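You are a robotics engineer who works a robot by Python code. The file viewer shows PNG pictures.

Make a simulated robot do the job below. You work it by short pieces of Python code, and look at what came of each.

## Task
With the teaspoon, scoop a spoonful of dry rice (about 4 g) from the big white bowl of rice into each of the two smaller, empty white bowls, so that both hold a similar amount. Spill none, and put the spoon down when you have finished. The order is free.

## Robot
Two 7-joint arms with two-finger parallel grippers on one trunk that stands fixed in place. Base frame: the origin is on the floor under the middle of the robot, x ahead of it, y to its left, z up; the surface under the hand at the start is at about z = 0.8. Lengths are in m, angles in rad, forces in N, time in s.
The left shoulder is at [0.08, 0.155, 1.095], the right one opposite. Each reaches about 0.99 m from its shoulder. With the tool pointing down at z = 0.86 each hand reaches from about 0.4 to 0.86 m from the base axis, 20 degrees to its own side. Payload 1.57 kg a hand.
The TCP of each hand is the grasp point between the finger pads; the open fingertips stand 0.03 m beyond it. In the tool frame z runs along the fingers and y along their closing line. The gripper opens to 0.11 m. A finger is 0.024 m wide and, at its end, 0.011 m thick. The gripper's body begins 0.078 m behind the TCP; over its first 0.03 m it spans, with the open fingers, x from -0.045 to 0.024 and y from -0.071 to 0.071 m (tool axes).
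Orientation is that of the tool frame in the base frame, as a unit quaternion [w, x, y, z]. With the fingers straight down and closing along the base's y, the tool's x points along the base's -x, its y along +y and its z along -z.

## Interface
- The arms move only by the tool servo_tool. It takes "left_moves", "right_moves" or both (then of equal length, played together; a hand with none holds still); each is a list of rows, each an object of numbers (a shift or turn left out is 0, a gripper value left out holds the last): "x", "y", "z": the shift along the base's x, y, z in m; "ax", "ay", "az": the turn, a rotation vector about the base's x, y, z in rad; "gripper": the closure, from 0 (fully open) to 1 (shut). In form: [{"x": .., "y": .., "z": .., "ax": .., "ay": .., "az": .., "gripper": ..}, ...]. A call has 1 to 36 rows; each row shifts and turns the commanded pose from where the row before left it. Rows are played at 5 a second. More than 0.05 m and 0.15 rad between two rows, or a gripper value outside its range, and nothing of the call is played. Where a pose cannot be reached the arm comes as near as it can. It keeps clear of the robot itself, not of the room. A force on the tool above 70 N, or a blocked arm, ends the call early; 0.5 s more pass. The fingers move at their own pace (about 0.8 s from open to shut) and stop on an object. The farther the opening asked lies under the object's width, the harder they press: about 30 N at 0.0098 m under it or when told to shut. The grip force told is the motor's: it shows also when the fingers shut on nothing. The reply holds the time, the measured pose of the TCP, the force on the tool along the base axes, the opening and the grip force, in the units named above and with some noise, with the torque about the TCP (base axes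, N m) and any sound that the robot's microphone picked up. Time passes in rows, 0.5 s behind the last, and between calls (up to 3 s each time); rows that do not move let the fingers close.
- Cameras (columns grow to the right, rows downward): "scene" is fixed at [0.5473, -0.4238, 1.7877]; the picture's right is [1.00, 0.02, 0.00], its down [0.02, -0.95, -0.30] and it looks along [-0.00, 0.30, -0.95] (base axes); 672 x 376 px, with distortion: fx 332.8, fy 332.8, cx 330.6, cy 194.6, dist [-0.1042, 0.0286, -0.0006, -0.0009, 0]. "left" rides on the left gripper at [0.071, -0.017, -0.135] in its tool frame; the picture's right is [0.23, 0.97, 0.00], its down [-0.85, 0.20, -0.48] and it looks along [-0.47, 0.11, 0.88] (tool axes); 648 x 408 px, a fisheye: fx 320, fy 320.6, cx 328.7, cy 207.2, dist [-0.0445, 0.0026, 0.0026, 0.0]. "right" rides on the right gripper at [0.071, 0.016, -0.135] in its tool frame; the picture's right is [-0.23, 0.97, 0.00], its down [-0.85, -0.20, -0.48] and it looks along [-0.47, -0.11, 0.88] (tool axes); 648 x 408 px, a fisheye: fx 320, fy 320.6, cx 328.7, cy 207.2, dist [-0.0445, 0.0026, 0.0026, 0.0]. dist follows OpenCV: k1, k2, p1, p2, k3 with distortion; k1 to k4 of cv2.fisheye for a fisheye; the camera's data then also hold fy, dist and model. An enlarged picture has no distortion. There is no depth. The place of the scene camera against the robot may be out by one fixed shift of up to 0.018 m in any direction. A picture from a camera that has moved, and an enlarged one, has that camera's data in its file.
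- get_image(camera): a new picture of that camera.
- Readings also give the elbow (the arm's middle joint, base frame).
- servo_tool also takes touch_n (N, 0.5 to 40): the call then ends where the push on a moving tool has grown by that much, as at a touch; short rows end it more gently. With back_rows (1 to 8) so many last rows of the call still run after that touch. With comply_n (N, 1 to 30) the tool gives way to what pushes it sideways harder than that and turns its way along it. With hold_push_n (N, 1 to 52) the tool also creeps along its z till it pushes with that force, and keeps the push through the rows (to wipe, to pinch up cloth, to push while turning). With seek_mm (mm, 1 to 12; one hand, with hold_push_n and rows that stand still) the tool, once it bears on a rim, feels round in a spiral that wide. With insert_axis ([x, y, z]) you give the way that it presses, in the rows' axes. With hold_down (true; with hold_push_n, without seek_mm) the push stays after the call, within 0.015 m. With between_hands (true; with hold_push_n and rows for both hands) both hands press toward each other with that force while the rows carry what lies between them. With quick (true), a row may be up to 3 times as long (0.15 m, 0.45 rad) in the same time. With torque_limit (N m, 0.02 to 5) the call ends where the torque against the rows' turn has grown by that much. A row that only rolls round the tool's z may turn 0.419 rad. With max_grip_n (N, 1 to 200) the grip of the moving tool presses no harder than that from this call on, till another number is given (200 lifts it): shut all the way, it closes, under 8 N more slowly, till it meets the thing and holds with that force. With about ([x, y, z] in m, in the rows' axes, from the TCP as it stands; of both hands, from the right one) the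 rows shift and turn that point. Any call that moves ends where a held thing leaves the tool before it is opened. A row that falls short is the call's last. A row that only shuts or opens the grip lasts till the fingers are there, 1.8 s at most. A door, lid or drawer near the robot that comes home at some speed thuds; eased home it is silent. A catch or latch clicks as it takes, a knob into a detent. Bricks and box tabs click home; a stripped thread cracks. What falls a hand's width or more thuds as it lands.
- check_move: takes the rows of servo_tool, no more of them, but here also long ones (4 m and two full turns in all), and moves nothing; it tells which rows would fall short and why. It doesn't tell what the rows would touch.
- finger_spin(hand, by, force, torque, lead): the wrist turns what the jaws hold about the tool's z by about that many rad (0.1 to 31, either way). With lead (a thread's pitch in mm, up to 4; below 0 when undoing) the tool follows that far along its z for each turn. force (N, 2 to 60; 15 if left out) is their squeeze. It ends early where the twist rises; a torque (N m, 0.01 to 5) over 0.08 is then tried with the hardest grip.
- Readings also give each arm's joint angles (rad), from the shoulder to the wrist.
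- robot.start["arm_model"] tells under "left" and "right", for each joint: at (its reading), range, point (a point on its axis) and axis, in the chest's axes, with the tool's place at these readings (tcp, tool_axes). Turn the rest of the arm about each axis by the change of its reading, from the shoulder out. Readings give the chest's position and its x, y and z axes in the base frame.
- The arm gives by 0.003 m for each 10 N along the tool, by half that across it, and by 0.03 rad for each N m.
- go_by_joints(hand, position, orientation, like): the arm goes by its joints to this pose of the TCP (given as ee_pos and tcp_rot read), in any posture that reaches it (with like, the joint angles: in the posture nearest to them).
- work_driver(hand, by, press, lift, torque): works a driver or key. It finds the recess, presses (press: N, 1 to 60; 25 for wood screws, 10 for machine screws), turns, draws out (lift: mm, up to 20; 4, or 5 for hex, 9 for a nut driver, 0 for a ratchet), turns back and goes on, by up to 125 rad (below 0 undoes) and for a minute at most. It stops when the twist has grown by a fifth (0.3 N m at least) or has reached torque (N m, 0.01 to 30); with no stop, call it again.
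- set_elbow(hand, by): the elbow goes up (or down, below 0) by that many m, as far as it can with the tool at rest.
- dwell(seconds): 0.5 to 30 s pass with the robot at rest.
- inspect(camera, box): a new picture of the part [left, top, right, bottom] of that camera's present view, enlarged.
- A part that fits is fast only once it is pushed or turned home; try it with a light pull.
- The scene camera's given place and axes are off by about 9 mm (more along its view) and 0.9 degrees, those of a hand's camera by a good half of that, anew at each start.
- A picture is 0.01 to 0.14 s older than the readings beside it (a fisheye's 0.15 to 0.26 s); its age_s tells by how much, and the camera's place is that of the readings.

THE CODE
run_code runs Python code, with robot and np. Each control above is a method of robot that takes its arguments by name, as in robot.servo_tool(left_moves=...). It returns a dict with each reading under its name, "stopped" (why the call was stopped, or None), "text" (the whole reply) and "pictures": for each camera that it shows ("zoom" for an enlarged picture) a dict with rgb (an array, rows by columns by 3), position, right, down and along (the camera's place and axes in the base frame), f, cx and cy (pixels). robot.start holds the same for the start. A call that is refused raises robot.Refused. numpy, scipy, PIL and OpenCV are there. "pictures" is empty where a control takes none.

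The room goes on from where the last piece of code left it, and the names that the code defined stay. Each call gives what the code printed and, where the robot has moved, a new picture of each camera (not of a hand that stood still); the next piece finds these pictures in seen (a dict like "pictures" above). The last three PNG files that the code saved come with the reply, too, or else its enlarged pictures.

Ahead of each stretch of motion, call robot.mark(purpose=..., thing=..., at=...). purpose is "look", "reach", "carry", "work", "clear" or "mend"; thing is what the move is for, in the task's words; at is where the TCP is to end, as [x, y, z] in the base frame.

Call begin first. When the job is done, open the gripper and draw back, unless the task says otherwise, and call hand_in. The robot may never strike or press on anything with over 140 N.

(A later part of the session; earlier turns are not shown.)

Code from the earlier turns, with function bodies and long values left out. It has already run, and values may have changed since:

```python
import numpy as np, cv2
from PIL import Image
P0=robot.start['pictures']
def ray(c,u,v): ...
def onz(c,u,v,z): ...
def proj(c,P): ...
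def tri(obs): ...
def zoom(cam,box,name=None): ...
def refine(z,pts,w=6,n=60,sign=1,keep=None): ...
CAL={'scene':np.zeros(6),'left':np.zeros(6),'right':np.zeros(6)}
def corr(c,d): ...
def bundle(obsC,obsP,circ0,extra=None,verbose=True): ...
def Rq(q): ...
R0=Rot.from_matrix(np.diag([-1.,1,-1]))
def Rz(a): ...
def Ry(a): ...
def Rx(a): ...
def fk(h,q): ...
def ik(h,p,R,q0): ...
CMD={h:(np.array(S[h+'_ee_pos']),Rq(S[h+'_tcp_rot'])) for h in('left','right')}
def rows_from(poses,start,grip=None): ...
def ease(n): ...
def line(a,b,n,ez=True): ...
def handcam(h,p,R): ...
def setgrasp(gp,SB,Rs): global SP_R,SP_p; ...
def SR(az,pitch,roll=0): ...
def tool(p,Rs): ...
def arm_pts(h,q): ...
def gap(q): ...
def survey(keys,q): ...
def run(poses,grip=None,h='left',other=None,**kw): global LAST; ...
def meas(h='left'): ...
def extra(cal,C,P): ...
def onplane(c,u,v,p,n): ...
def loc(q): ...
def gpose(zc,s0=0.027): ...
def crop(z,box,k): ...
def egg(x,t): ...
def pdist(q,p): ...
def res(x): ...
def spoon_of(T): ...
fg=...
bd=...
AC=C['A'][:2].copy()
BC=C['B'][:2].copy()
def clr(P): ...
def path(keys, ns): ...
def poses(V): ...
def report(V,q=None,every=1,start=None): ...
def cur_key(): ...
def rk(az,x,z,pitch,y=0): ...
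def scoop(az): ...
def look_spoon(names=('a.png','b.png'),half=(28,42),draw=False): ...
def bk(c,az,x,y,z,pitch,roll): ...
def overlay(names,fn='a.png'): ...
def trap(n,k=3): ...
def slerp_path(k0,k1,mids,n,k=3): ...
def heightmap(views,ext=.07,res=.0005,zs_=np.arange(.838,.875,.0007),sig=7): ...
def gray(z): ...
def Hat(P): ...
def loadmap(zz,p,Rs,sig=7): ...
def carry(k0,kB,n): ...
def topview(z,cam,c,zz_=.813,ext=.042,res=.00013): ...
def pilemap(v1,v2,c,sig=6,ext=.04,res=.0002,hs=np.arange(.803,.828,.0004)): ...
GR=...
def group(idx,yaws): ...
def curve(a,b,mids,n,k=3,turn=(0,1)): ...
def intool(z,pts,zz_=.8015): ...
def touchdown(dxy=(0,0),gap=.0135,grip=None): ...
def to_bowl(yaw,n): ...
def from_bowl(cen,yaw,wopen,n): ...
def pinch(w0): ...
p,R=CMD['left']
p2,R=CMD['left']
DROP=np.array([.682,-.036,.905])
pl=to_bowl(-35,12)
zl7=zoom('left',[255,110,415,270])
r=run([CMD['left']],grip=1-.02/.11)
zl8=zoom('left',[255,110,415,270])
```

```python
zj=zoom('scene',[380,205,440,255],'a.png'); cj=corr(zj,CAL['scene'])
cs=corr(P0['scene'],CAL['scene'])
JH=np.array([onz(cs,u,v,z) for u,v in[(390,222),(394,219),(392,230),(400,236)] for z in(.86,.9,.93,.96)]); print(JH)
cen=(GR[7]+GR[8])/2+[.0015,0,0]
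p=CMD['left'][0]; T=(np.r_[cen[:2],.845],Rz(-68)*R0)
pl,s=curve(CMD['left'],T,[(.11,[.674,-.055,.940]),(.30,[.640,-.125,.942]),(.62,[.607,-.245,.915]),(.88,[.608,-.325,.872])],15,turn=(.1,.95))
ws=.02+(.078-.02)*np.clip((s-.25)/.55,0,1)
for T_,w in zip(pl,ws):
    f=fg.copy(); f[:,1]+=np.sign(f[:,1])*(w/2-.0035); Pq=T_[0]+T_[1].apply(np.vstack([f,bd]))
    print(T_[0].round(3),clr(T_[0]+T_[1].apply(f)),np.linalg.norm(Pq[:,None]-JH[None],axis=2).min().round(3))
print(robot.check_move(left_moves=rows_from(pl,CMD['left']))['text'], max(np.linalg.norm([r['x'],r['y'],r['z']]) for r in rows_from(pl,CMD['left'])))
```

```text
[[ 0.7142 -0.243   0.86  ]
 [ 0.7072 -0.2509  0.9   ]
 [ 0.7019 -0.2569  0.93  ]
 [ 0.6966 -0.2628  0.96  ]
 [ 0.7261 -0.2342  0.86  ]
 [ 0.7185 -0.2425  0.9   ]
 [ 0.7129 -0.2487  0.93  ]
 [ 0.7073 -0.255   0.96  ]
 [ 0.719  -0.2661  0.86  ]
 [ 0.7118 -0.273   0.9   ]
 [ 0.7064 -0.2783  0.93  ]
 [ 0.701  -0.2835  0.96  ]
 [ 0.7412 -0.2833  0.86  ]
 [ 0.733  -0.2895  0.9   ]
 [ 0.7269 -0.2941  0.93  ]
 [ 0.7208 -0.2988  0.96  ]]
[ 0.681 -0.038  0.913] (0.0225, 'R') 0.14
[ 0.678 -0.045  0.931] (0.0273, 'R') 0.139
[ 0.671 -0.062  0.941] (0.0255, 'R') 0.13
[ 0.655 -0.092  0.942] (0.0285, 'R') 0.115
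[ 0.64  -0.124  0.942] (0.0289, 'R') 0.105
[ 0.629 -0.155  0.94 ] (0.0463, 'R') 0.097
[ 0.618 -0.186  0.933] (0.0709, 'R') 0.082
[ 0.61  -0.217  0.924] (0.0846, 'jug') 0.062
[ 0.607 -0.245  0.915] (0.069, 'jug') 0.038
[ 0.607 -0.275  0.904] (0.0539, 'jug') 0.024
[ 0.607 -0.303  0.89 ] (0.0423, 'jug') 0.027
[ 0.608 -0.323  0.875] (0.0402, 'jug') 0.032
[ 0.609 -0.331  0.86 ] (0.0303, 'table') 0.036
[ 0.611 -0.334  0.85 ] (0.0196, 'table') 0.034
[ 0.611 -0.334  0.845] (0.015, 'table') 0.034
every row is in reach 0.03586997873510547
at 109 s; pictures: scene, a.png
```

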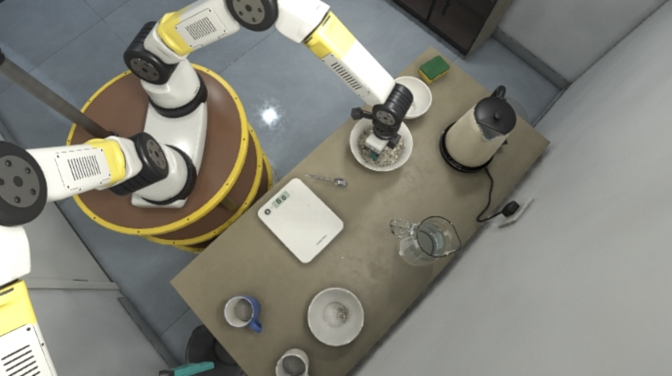

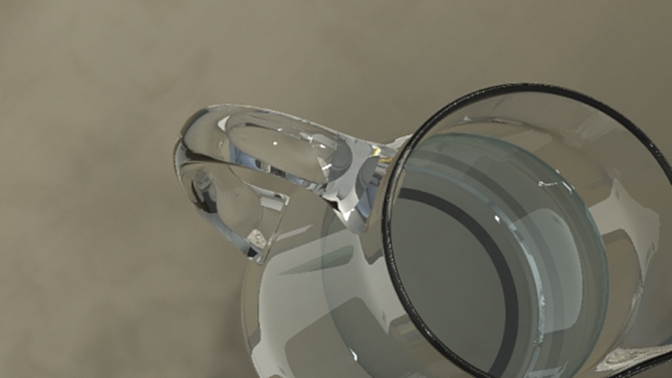

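```python
yaw=-70; cen2=cen-Rz(yaw).apply([0,.012,0])
T=(np.r_[cen2[:2],.845],Rz(yaw)*R0)
pl,s=curve(CMD['left'],T,[(.11,[.674,-.055,.940]),(.30,[.632,-.122,.944]),(.62,[.590,-.245,.918]),(.88,[.594,-.330,.874])],15,turn=(.1,.95))
ws=.02+(.100-.02)*np.clip((s-.28)/.55,0,1); cc=[]
for T_,w in zip(pl,ws):
    f=fg.copy(); f[:,1]+=np.sign(f[:,1])*(w/2-.0035); Pq=T_[0]+T_[1].apply(np.vstack([f,bd]))
    cc.append((clr(T_[0]+T_[1].apply(f))[0],np.linalg.norm(Pq[:,None]-JH[None],axis=2).min()))
print(np.min(cc,0)); assert np.min(cc,0)[1]>.035
robot.mark(purpose='mend',thing='fallen grains of rice on the table',at=T[0].tolist())
r=run(pl,grip=1-ws/.11)
zl5=zoom('left',[200,90,460,260],'a.png')
m=meas(); print(proj(corr(zl5,CAL['left']),GR[[7,8]]), m[1].inv().apply(GR[[7,8]]-m[0]))
```

```text
[0.015  0.0366]
time_s: 112.6
left_ee_pos: [0.5972, -0.3377, 0.8432]
left_tcp_rot: [0.002, 0.574, 0.819, -0.003]
left_wrist_force: [-0.4, -0.1, -0.9]
left_ft_torque: [-0.02, 0.02, -0.01]
left_width: 0.1003
left_grasp_force: 0.1
left_joint angles: [-0.653, 1.318, 0.265, 0.819, -0.408, 1.154, -0.293]
left_elbow: [0.3799, -0.0778, 1.1963]
right_ee_pos: [0.2982, -0.6422, 1.1214]
right_tcp_rot: [0.215, -0.042, 0.976, 0.01]
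right_wrist_force: [-0.8, 0.3, 0.1]
right_ft_torque: [-0.04, 0.02, 0.01]
right_width: 0.1099
right_grasp_force: 0.0
right_joint angles: [1.162, 0.201, -0.192, 1.634, 0.483, 1.138, -1.635]
right_elbow: [0.1176, -0.322, 1.4502]
left joints allow a turn about the tool's z of: [2.793, -3.665]
chest position: [0.0828, -0.0019, 1.0942]
chest axes: [[1.0, -0.0001, -0.0027], [0.0001, 1.0, 0.0022], [0.0027, -0.0022, 1.0]]
err [-0.0028  0.0002 -0.0018] [-0.413   0.0094 -0.0497]
[[477.778  386.0043]
 [275.108  311.4156]] [[-0.0041  0.0426  0.0416]
 [ 0.0034 -0.0162  0.0417]]
at 113 s; pictures: scene, left, a.png
```

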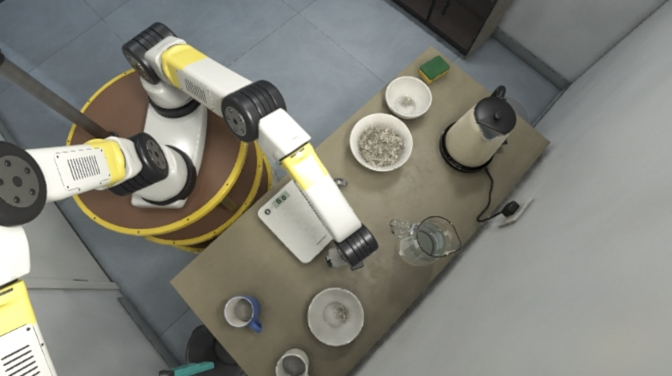

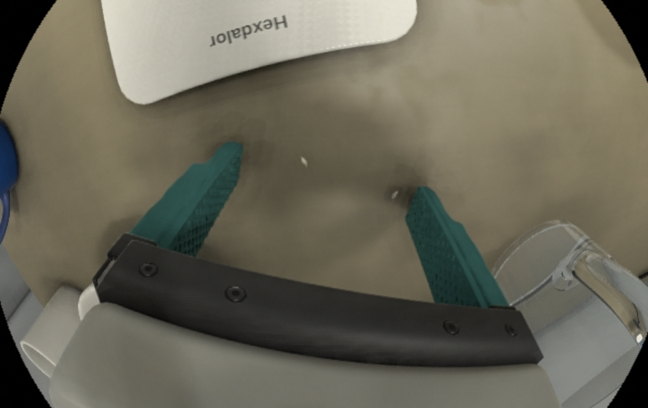

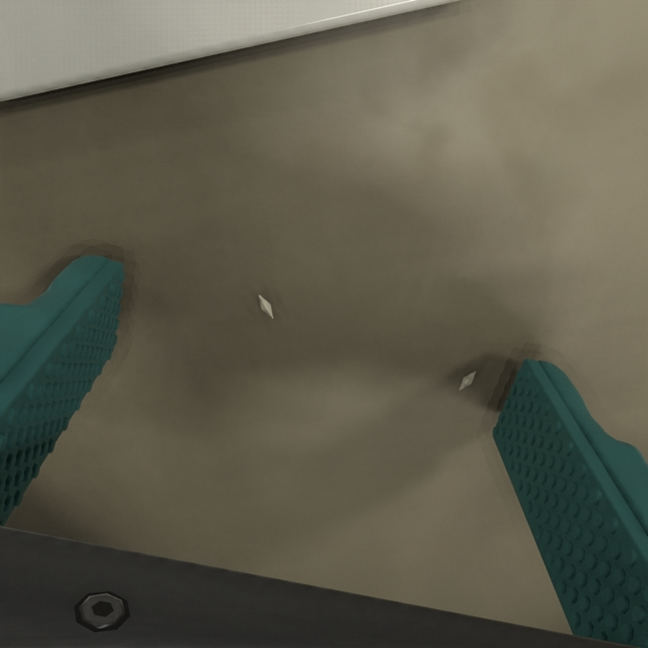

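```python
Image.fromarray(np.hstack([crop(zl7,(220,90,420,250),3),crop(zl8,(220,90,420,250),3)])).save('b.png')
P,L=intool(zl5,[(467,380),(265,307)]); print(L)
r=touchdown(dxy=m[1].apply([L[:,0].mean(),0,0])[:2],gap=.0132)
ws=np.r_[np.linspace(.1,.009,8)[1:],.009,.0023]
r=run([CMD['left']]*len(ws),grip=1-ws/.11)
zl9=zoom('left',[275,130,395,250],'a.png')
```

```text
[[-0.0031  0.0391  0.0416]
 [ 0.0039 -0.019   0.0417]]
time_s: 114.9
left_ee_pos: [0.5979, -0.3379, 0.8288]
left_tcp_rot: [0.002, 0.574, 0.819, -0.002]
left_wrist_force: [1.1, -0.3, 0.3]
left_ft_torque: [0.04, -0.05, 0.0]
left_width: 0.1003
left_grasp_force: 0.4
left_joint angles: [-0.653, 1.339, 0.262, 0.813, -0.41, 1.136, -0.293]
left_elbow: [0.3821, -0.0786, 1.1864]
right_ee_pos: [0.2984, -0.6422, 1.1214]
right_tcp_rot: [0.215, -0.042, 0.976, 0.01]
right_wrist_force: [-0.3, -0.4, -1.2]
right_ft_torque: [-0.01, 0.02, 0.01]
right_width: 0.1099
right_grasp_force: 0.1
right_joint angles: [1.162, 0.201, -0.192, 1.634, 0.483, 1.138, -1.635]
right_elbow: [0.1176, -0.322, 1.4502]
left joints allow a turn about the tool's z of: [2.793, -3.665]
chest position: [0.0828, -0.0018, 1.0942]
chest axes: [[1.0, 0.0, -0.0027], [0.0, 1.0, 0.0022], [0.0027, -0.0022, 1.0]]
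stopped in row 9 (left hand): the force on the tool changed by as much as was asked; the commanded pose now lies on the row's line, as far along as the tool got
err [-0.0019 -0.0004  0.0015] [-0.3192 -0.0563 -0.0497]
time_s: 119.3
left_ee_pos: [0.5976, -0.3377, 0.8287]
left_tcp_rot: [-0.001, 0.574, 0.819, -0.001]
left_wrist_force: [0.3, -0.1, 0.0]
left_mean force: [0.03, 0.11, 0.21]
left_ft_torque: [-0.02, 0.01, -0.01]
left_width: 0.0035
left_grasp_force: 0.0
left_joint angles: [-0.654, 1.342, 0.262, 0.806, -0.408, 1.145, -0.295]
left_elbow: [0.3819, -0.077, 1.1873]
right_ee_pos: [0.2983, -0.6422, 1.1214]
right_tcp_rot: [0.215, -0.042, 0.976, 0.01]
right_wrist_force: [-0.2, 0.1, -0.6]
right_mean force: [-0.07, 0.07, -0.08]
right_ft_torque: [-0.02, 0.01, -0.01]
right_width: 0.1099
right_grasp_force: 0.1
right_joint angles: [1.162, 0.201, -0.192, 1.634, 0.483, 1.138, -1.635]
right_elbow: [0.1176, -0.322, 1.4502]
left joints allow a turn about the tool's z of: [2.793, -3.665]
chest position: [0.0828, -0.0019, 1.0942]
chest axes: [[1.0, 0.0, -0.0027], [0.0, 1.0, 0.0022], [0.0027, -0.0022, 1.0]]
err [-0.0022 -0.0002 -0.0019] [-0.0281  0.1596 -0.0497]
at 119 s; pictures: scene, left, b.png, a.png
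```

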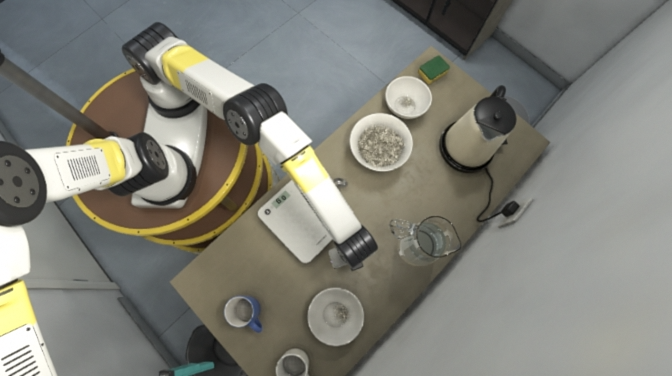

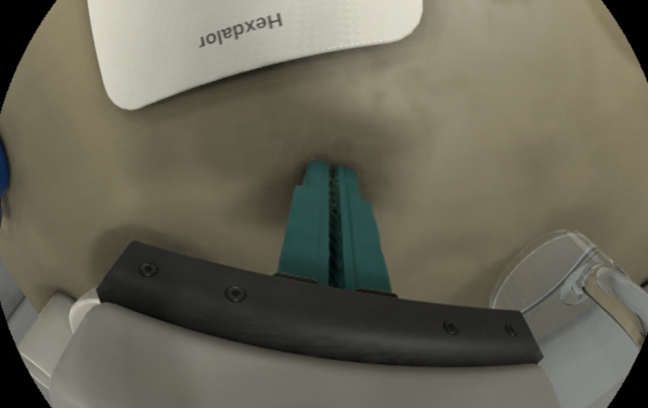

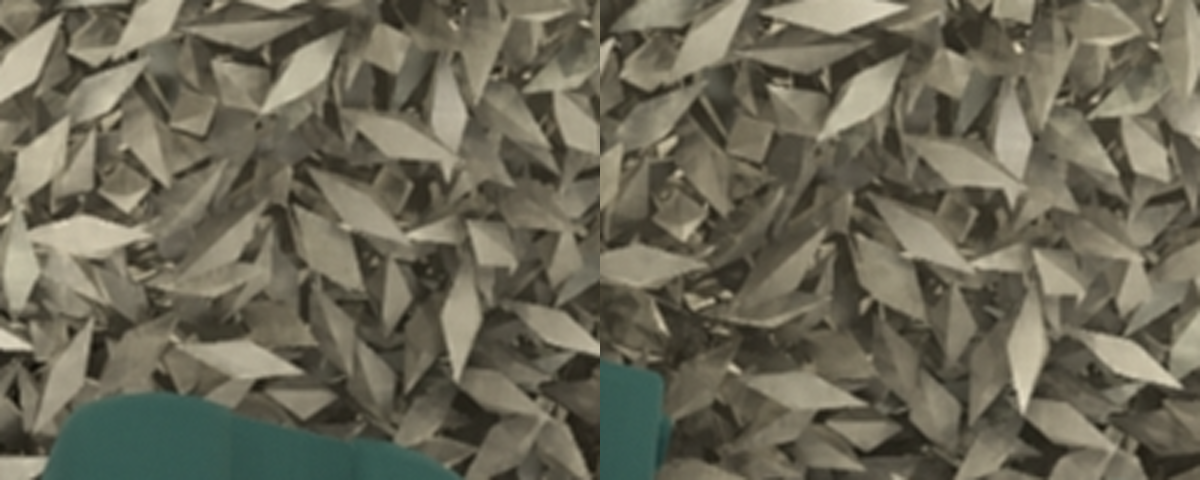

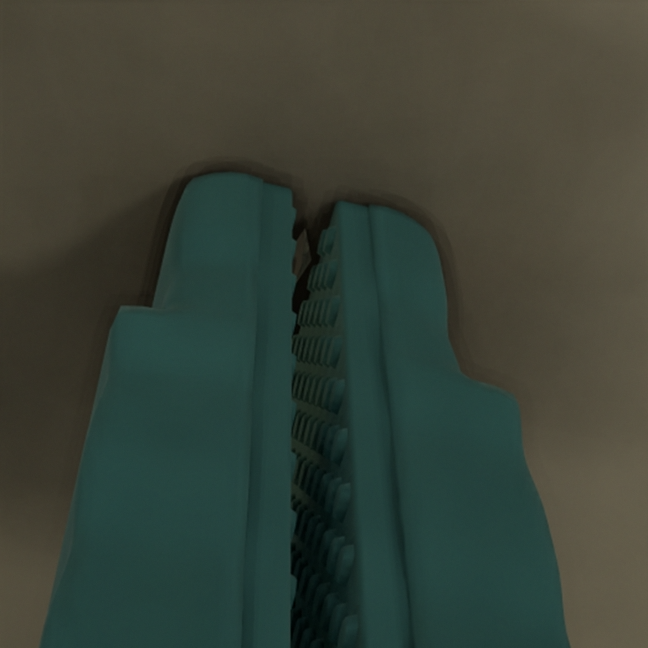

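```python
r=run([CMD['left']],grip=1-.005/.11)
r=run([CMD['left']],grip=1-.00225/.11)
zl9=zoom('left',[275,130,395,250],'a.png')
```

```text
time_s: 120.0
left_ee_pos: [0.5977, -0.3379, 0.8288]
left_tcp_rot: [-0.001, 0.574, 0.819, -0.001]
left_wrist_force: [0.0, -0.6, 0.1]
left_mean force: [-0.23, 0.29, 0.38]
left_ft_torque: [0.02, -0.01, -0.01]
left_width: 0.0046
left_grasp_force: 0.0
left_joint angles: [-0.654, 1.344, 0.262, 0.801, -0.408, 1.148, -0.297]
left_elbow: [0.3842, -0.0771, 1.1829]
right_ee_pos: [0.2983, -0.6422, 1.1214]
right_tcp_rot: [0.215, -0.042, 0.976, 0.01]
right_wrist_force: [0.7, 0.1, 0.3]
right_mean force: [-0.11, -0.16, 0.4]
right_ft_torque: [0.0, -0.02, 0.02]
right_width: 0.1099
right_grasp_force: 0.1
right_joint angles: [1.162, 0.201, -0.192, 1.634, 0.483, 1.138, -1.635]
right_elbow: [0.1176, -0.322, 1.4502]
left joints allow a turn about the tool's z of: [2.793, -3.665]
chest position: [0.0828, -0.0019, 1.0942]
chest axes: [[1.0, 0.0, -0.0027], [0.0, 1.0, 0.0022], [0.0027, -0.0022, 1.0]]
err [-0.0021 -0.0004 -0.0018] [-0.0281  0.1596 -0.0497]
time_s: 121.1
left_ee_pos: [0.5973, -0.3377, 0.8303]
left_tcp_rot: [-0.001, 0.574, 0.819, -0.002]
left_wrist_force: [-0.7, 0.0, -1.1]
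left_mean force: [0.01, 0.2, 0.14]
left_ft_torque: [-0.04, 0.0, 0.03]
left_width: 0.0023
left_grasp_force: 0.1
left_joint angles: [-0.653, 1.34, 0.262, 0.808, -0.407, 1.143, -0.297]
left_elbow: [0.3852, -0.0782, 1.1886]
right_ee_pos: [0.2982, -0.6423, 1.1214]
right_tcp_rot: [0.215, -0.042, 0.976, 0.01]
right_wrist_force: [1.3, 0.7, -0.1]
right_mean force: [0.14, 0.25, 0.08]
right_ft_torque: [-0.01, 0.03, -0.03]
right_width: 0.1099
right_grasp_force: 0.0
right_joint angles: [1.162, 0.201, -0.192, 1.634, 0.483, 1.138, -1.635]
right_elbow: [0.1176, -0.322, 1.4502]
left joints allow a turn about the tool's z of: [2.793, -3.665]
chest position: [0.0828, -0.0019, 1.0942]
chest axes: [[1.0, 0.0, -0.0027], [0.0, 1.0, 0.0023], [0.0027, -0.0023, 1.0]]
err [-0.0025 -0.0002 -0.0003] [-0.122   0.2253 -0.0497]
at 121 s; pictures: scene, a.png
```

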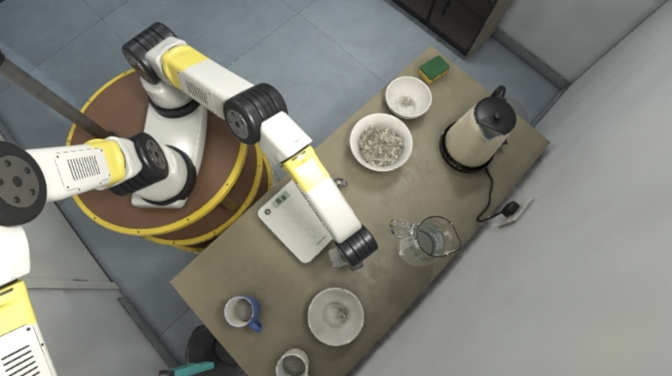

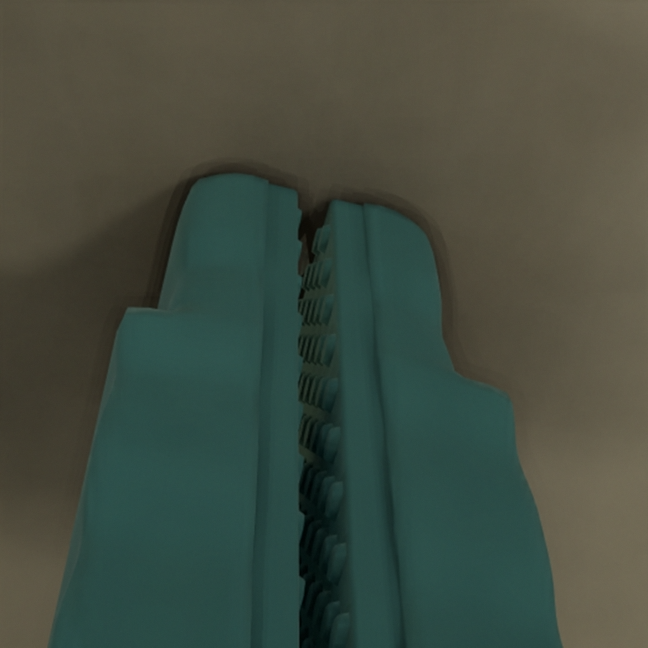

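```python
p2,R=CMD['left']
r=run([(p2+[-s*.15,0,s],R) for s in(.004,.014,.028,.035)])
zl8=zoom('left',[265,100,405,240],'a.png')
```

```text
time_s: 122.5
left_ee_pos: [0.593, -0.3397, 0.8654]
left_tcp_rot: [-0.001, 0.574, 0.819, -0.003]
left_wrist_force: [-0.7, -0.2, 0.9]
left_ft_torque: [-0.02, 0.03, 0.04]
left_width: 0.0023
left_grasp_force: 0.1
left_joint angles: [-0.66, 1.279, 0.267, 0.833, -0.396, 1.182, -0.29]
left_elbow: [0.3812, -0.0753, 1.2095]
right_ee_pos: [0.2983, -0.6423, 1.1214]
right_tcp_rot: [0.215, -0.042, 0.976, 0.01]
right_wrist_force: [-0.3, -0.5, 0.6]
right_ft_torque: [-0.01, 0.01, 0.03]
right_width: 0.1099
right_grasp_force: 0.1
right_joint angles: [1.162, 0.201, -0.192, 1.634, 0.483, 1.138, -1.635]
right_elbow: [0.1176, -0.322, 1.4502]
left joints allow a turn about the tool's z of: [2.793, -3.665]
chest position: [0.0828, -0.0018, 1.0942]
chest axes: [[1.0, 0.0, -0.0027], [0.0, 1.0, 0.0022], [0.0027, -0.0022, 1.0]]
err [-0.0016 -0.0022 -0.0002] [-0.2159  0.291  -0.0497]
at 123 s; pictures: scene, left, a.png
```

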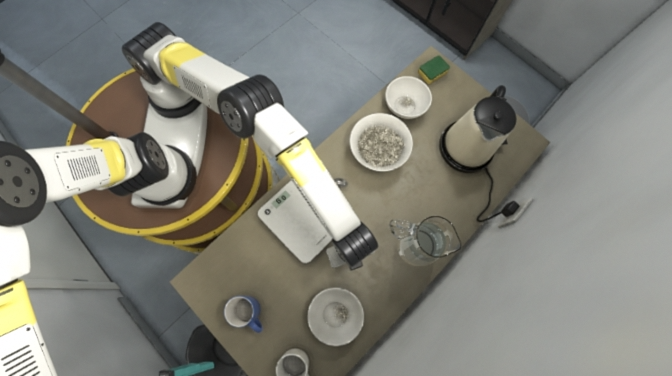

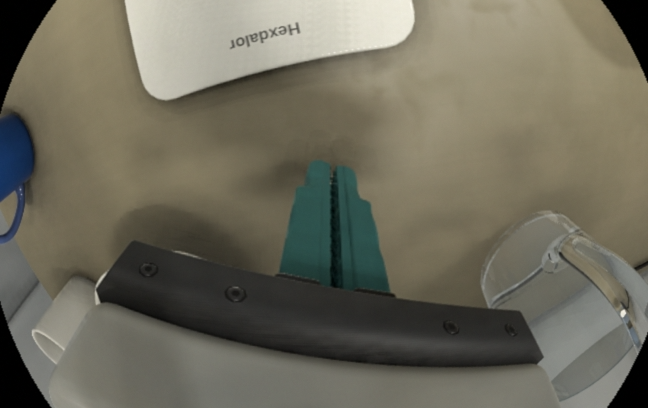

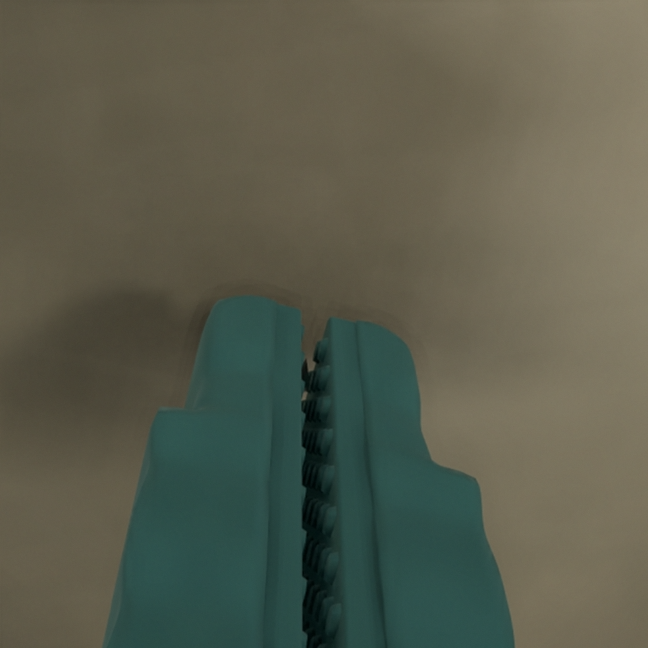

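```python
DROP=np.array([.682,-.036,.910])
pl,s=curve(CMD['left'],(DROP,Rz(-45)*R0),[(.25,[.588,-.268,.915]),(.62,[.630,-.130,.942]),(.87,[.672,-.056,.940])],14,turn=(.25,1))
print(min(clr(T_[0]+T_[1].apply(fg)) for T_ in pl),min(np.linalg.norm((T_[0]+T_[1].apply(bd))[:,None]-JH[None],axis=2).min() for T_ in pl))
robot.mark(purpose='mend',thing='fallen grains back into the big bowl of rice',at=DROP.tolist())
r=run(pl)
zl7=zoom('left',[275,130,395,250])
r=run([CMD['left']],grip=1-.03/.11)
zl8=zoom('left',[275,130,395,250])
Image.fromarray(np.hstack([zl7['rgb'],zl8['rgb']])).save('a.png')
zoom('scene',[310,175,400,290],'b.png');
```

```text
(0.0263, 'R') 0.04457292298407639
time_s: 125.7
left_ee_pos: [0.6796, -0.0366, 0.9121]
left_tcp_rot: [0.002, 0.384, 0.923, -0.004]
left_wrist_force: [0.2, -0.9, 1.2]
left_ft_torque: [0.0, -0.01, 0.03]
left_width: 0.0023
left_grasp_force: 0.2
left_joint angles: [-0.229, 0.897, 0.148, 1.346, -0.318, 0.974, -0.274]
left_elbow: [0.3988, 0.1117, 1.3194]
right_ee_pos: [0.2983, -0.6422, 1.1213]
right_tcp_rot: [0.215, -0.042, 0.976, 0.01]
right_wrist_force: [0.8, -0.1, -0.4]
right_ft_torque: [-0.01, 0.01, 0.01]
right_width: 0.1099
right_grasp_force: 0.1
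right_joint angles: [1.164, 0.204, -0.194, 1.63, 0.485, 1.14, -1.637]
right_elbow: [0.1181, -0.3246, 1.4493]
left joints allow a turn about the tool's z of: [3.142, -4.014]
chest position: [0.083, -0.0009, 1.0941]
chest axes: [[1.0, 0.0, -0.0029], [0.0, 1.0, 0.0014], [0.0029, -0.0014, 1.0]]
err [-0.0024 -0.0006  0.0021] [-0.5113 -0.0363 -0.178 ]
time_s: 126.5
left_ee_pos: [0.6796, -0.0366, 0.9124]
left_tcp_rot: [0.001, 0.384, 0.923, -0.003]
left_wrist_force: [-0.4, 0.3, 0.4]
left_mean force: [-0.04, 0.16, -0.04]
left_ft_torque: [0.02, 0.01, 0.0]
left_width: 0.0302
left_grasp_force: 0.0
left_joint angles: [-0.23, 0.899, 0.148, 1.344, -0.318, 0.976, -0.274]
left_elbow: [0.4016, 0.1079, 1.3213]
right_ee_pos: [0.2983, -0.6422, 1.1214]
right_tcp_rot: [0.215, -0.042, 0.976, 0.01]
right_wrist_force: [-0.3, 0.3, -0.7]
right_mean force: [0.02, 0.24, 0.01]
right_ft_torque: [-0.01, 0.01, -0.01]
right_width: 0.1099
right_grasp_force: 0.0
right_joint angles: [1.164, 0.204, -0.194, 1.63, 0.485, 1.14, -1.637]
right_elbow: [0.1181, -0.3246, 1.4493]
left joints allow a turn about the tool's z of: [3.142, -4.014]
chest position: [0.083, -0.001, 1.0941]
chest axes: [[1.0, 0.0, -0.0029], [0.0, 1.0, 0.0014], [0.0029, -0.0014, 1.0]]
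err [-0.0024 -0.0006  0.0024] [-0.3616  0.0257 -0.178 ]
at 127 s; pictures: scene, left, a.png, b.png
```

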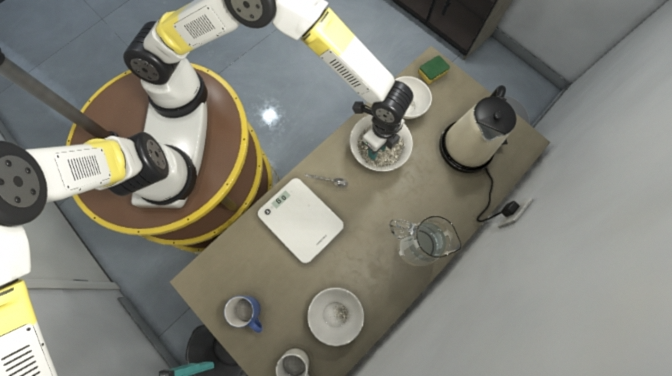

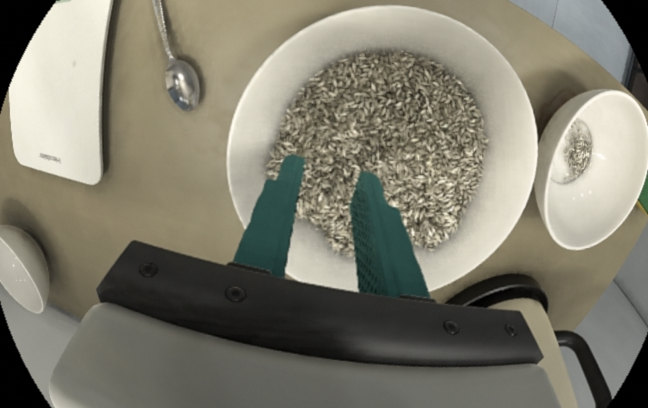

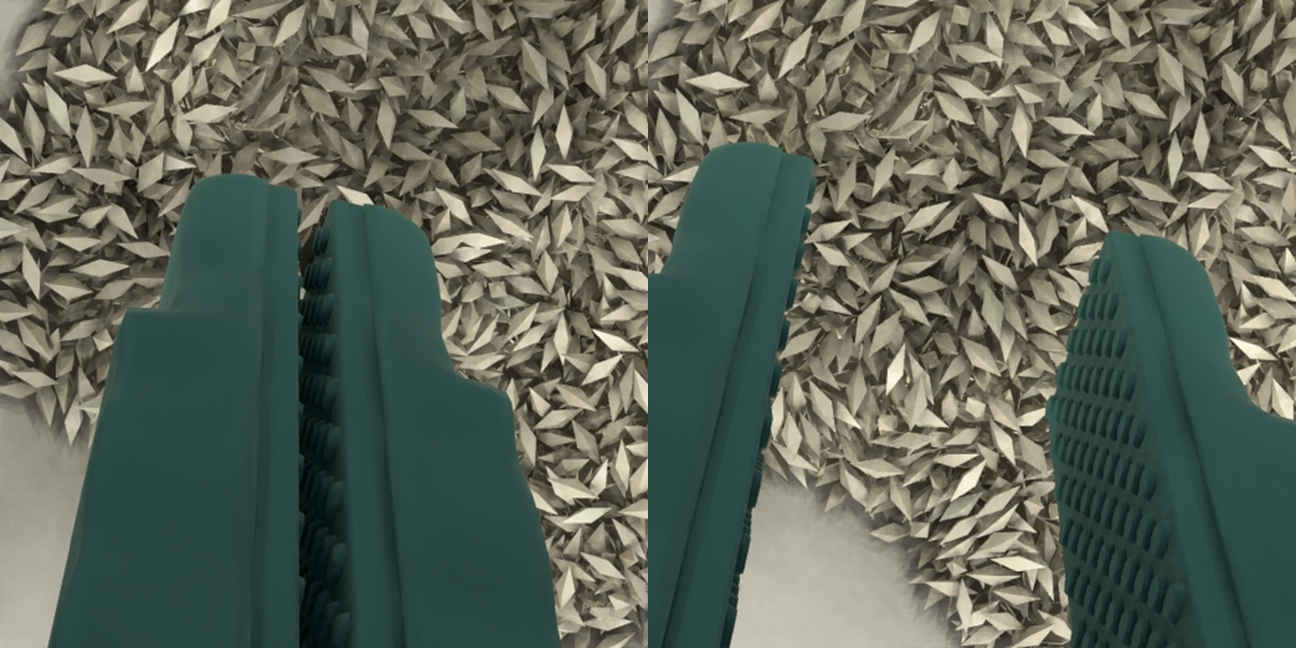

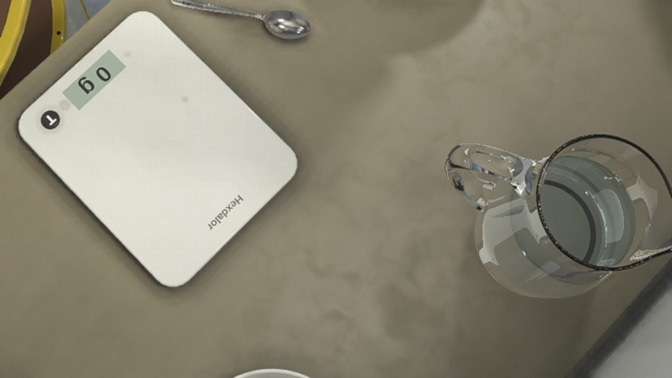

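```python
p=CMD['left'][0]; T=(np.array([.62,.08,1.08]),CMD['left'][1])
pl,s=curve(CMD['left'],T,[(.3,p+[-.003,.006,.065])],9)
robot.mark(purpose='clear',thing='left hand, away from the bowls',at=T[0].tolist())
r=run(pl,grip=(1-.03/.11)*(1-np.clip((s-.2)/.7,0,1)))
def mosaic(boxes): 
    ims=[zoom('scene',b)['rgb'] for b in boxes]; return np.vstack([np.hstack(ims[:2]),np.hstack(ims[2:])])
Image.fromarray(mosaic([[310,45,440,125],[420,80,550,160],[290,125,420,205],[400,150,530,230]])).save('a.png')
Image.fromarray(mosaic([[200,195,340,280],[320,205,460,290],[170,275,310,360],[280,280,420,365]])).save('b.png')
zA4=zoom('scene',[390,89,422,120]); zB4=zoom('scene',[320,297,354,331])
Image.fromarray(np.hstack([topview(zA4,'scene',AC),topview(zB4,'scene',BC)])).save('c.png')
```

```text
time_s: 128.8
left_ee_pos: [0.6195, 0.0812, 1.0796]
left_tcp_rot: [-0.001, 0.383, 0.924, -0.003]
left_wrist_force: [0.1, 0.0, 0.5]
left_ft_torque: [0.0, 0.03, 0.0]
left_width: 0.1078
left_grasp_force: 0.0
left_joint angles: [-0.077, 0.489, 0.173, 1.531, -0.25, 1.178, -0.454]
left_elbow: [0.2977, 0.1842, 1.4239]
right_ee_pos: [0.2985, -0.6422, 1.1213]
right_tcp_rot: [0.215, -0.042, 0.976, 0.01]
right_wrist_force: [0.3, -0.5, 0.7]
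right_ft_torque: [0.0, 0.02, 0.0]
right_width: 0.1099
right_grasp_force: 0.1
right_joint angles: [1.164, 0.206, -0.192, 1.63, 0.485, 1.14, -1.637]
right_elbow: [0.1203, -0.3228, 1.4474]
left joints allow a turn about the tool's z of: [3.142, -4.363]
chest position: [0.0829, -0.0011, 1.0956]
chest axes: [[1.0, 0.0, -0.0026], [0.0, 1.0, 0.0011], [0.0026, -0.0011, 1.0]]
err [-0.0005  0.0012 -0.0004] [-0.2737  0.2374 -0.0282]
at 129 s; pictures: scene, left, a.png, b.png, c.png
```

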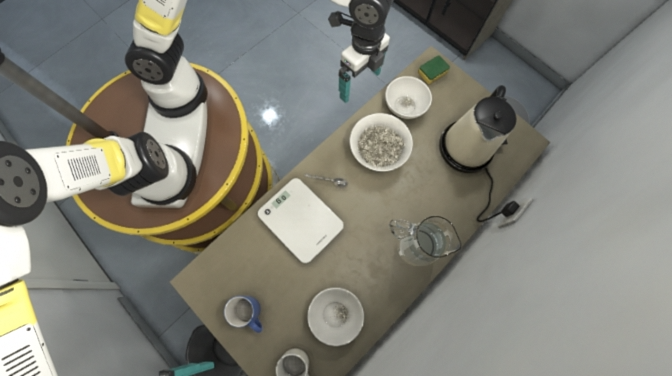

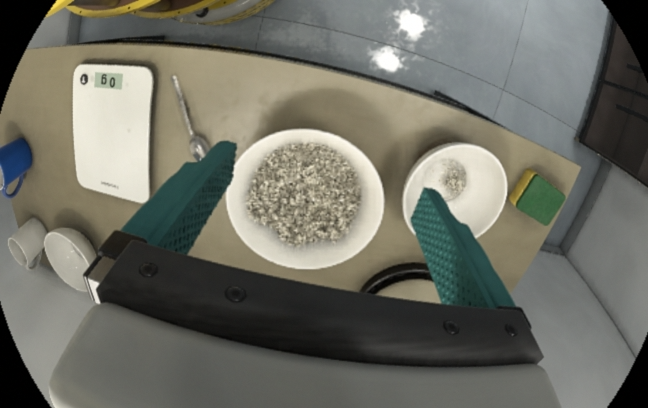

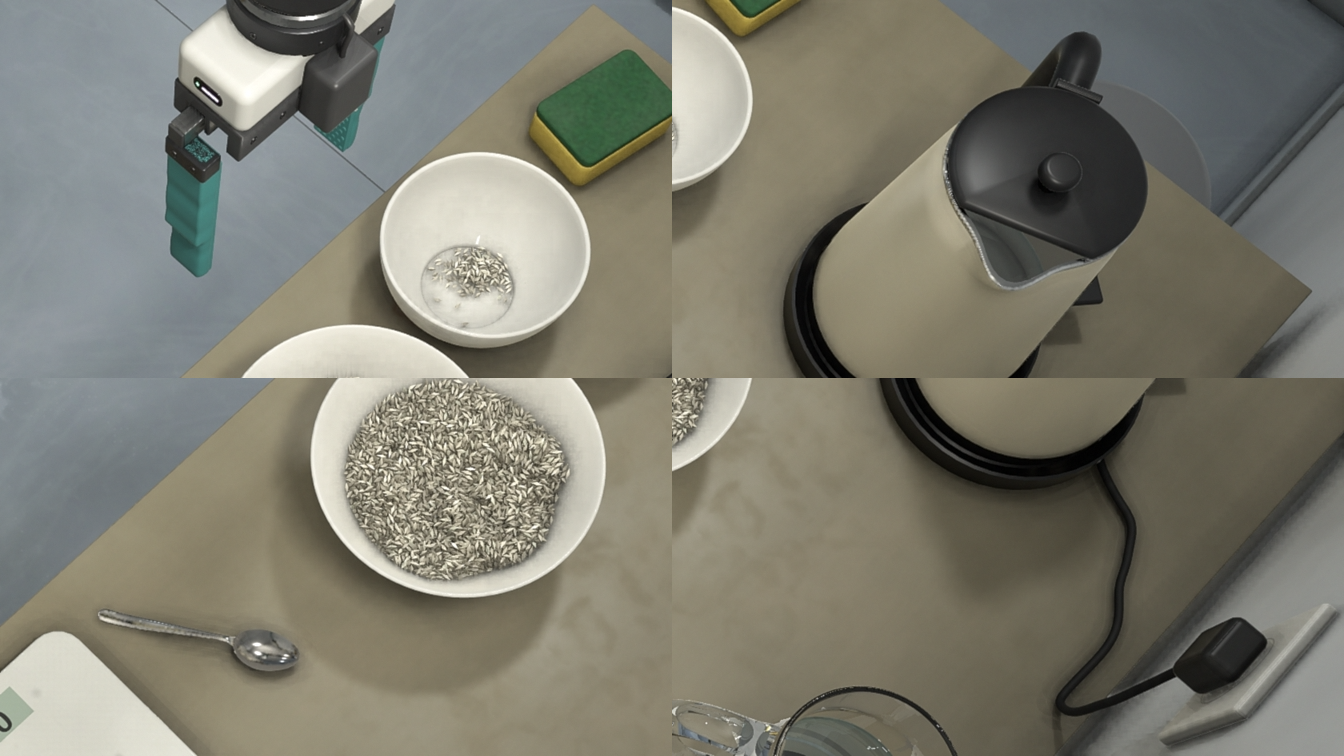

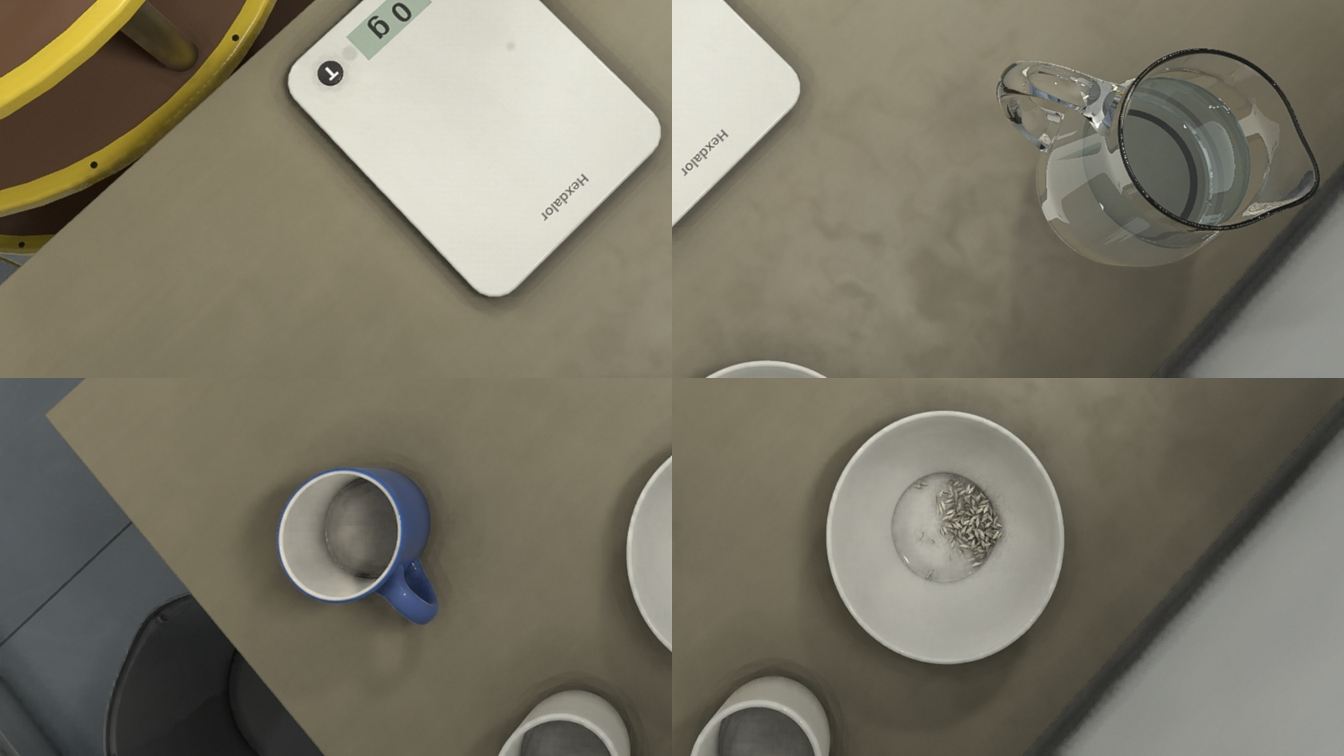

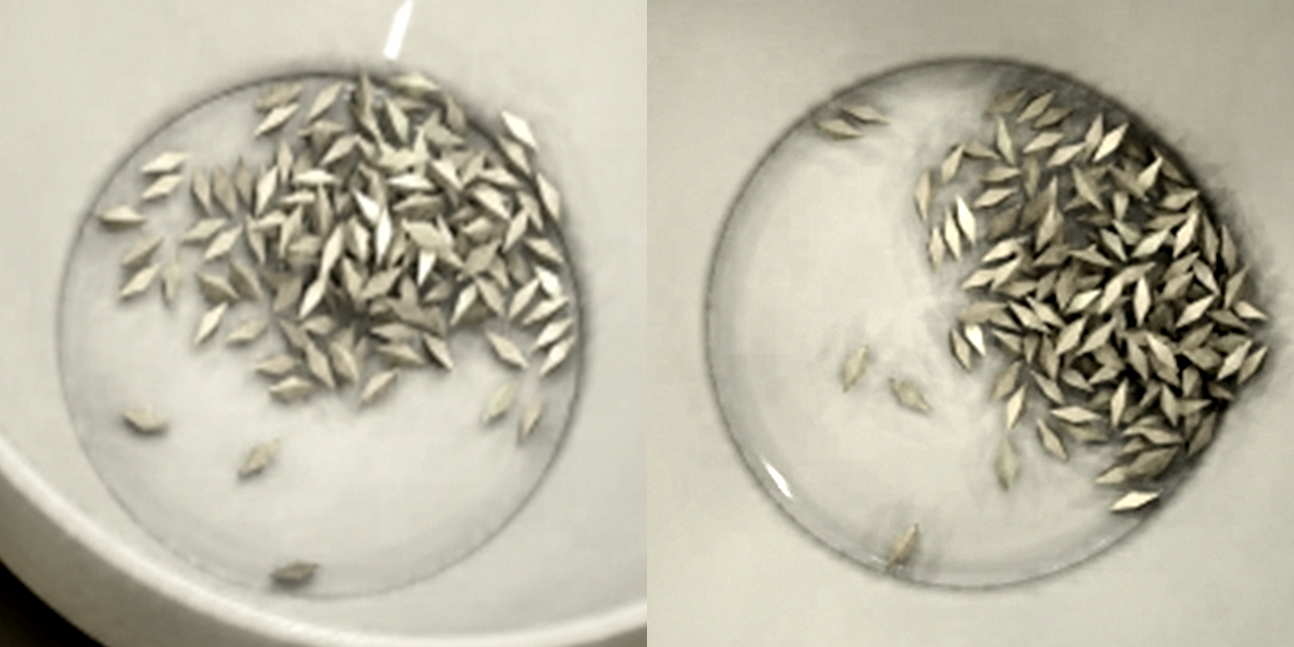

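Request:
hand_in()

```text
Handed in.
```

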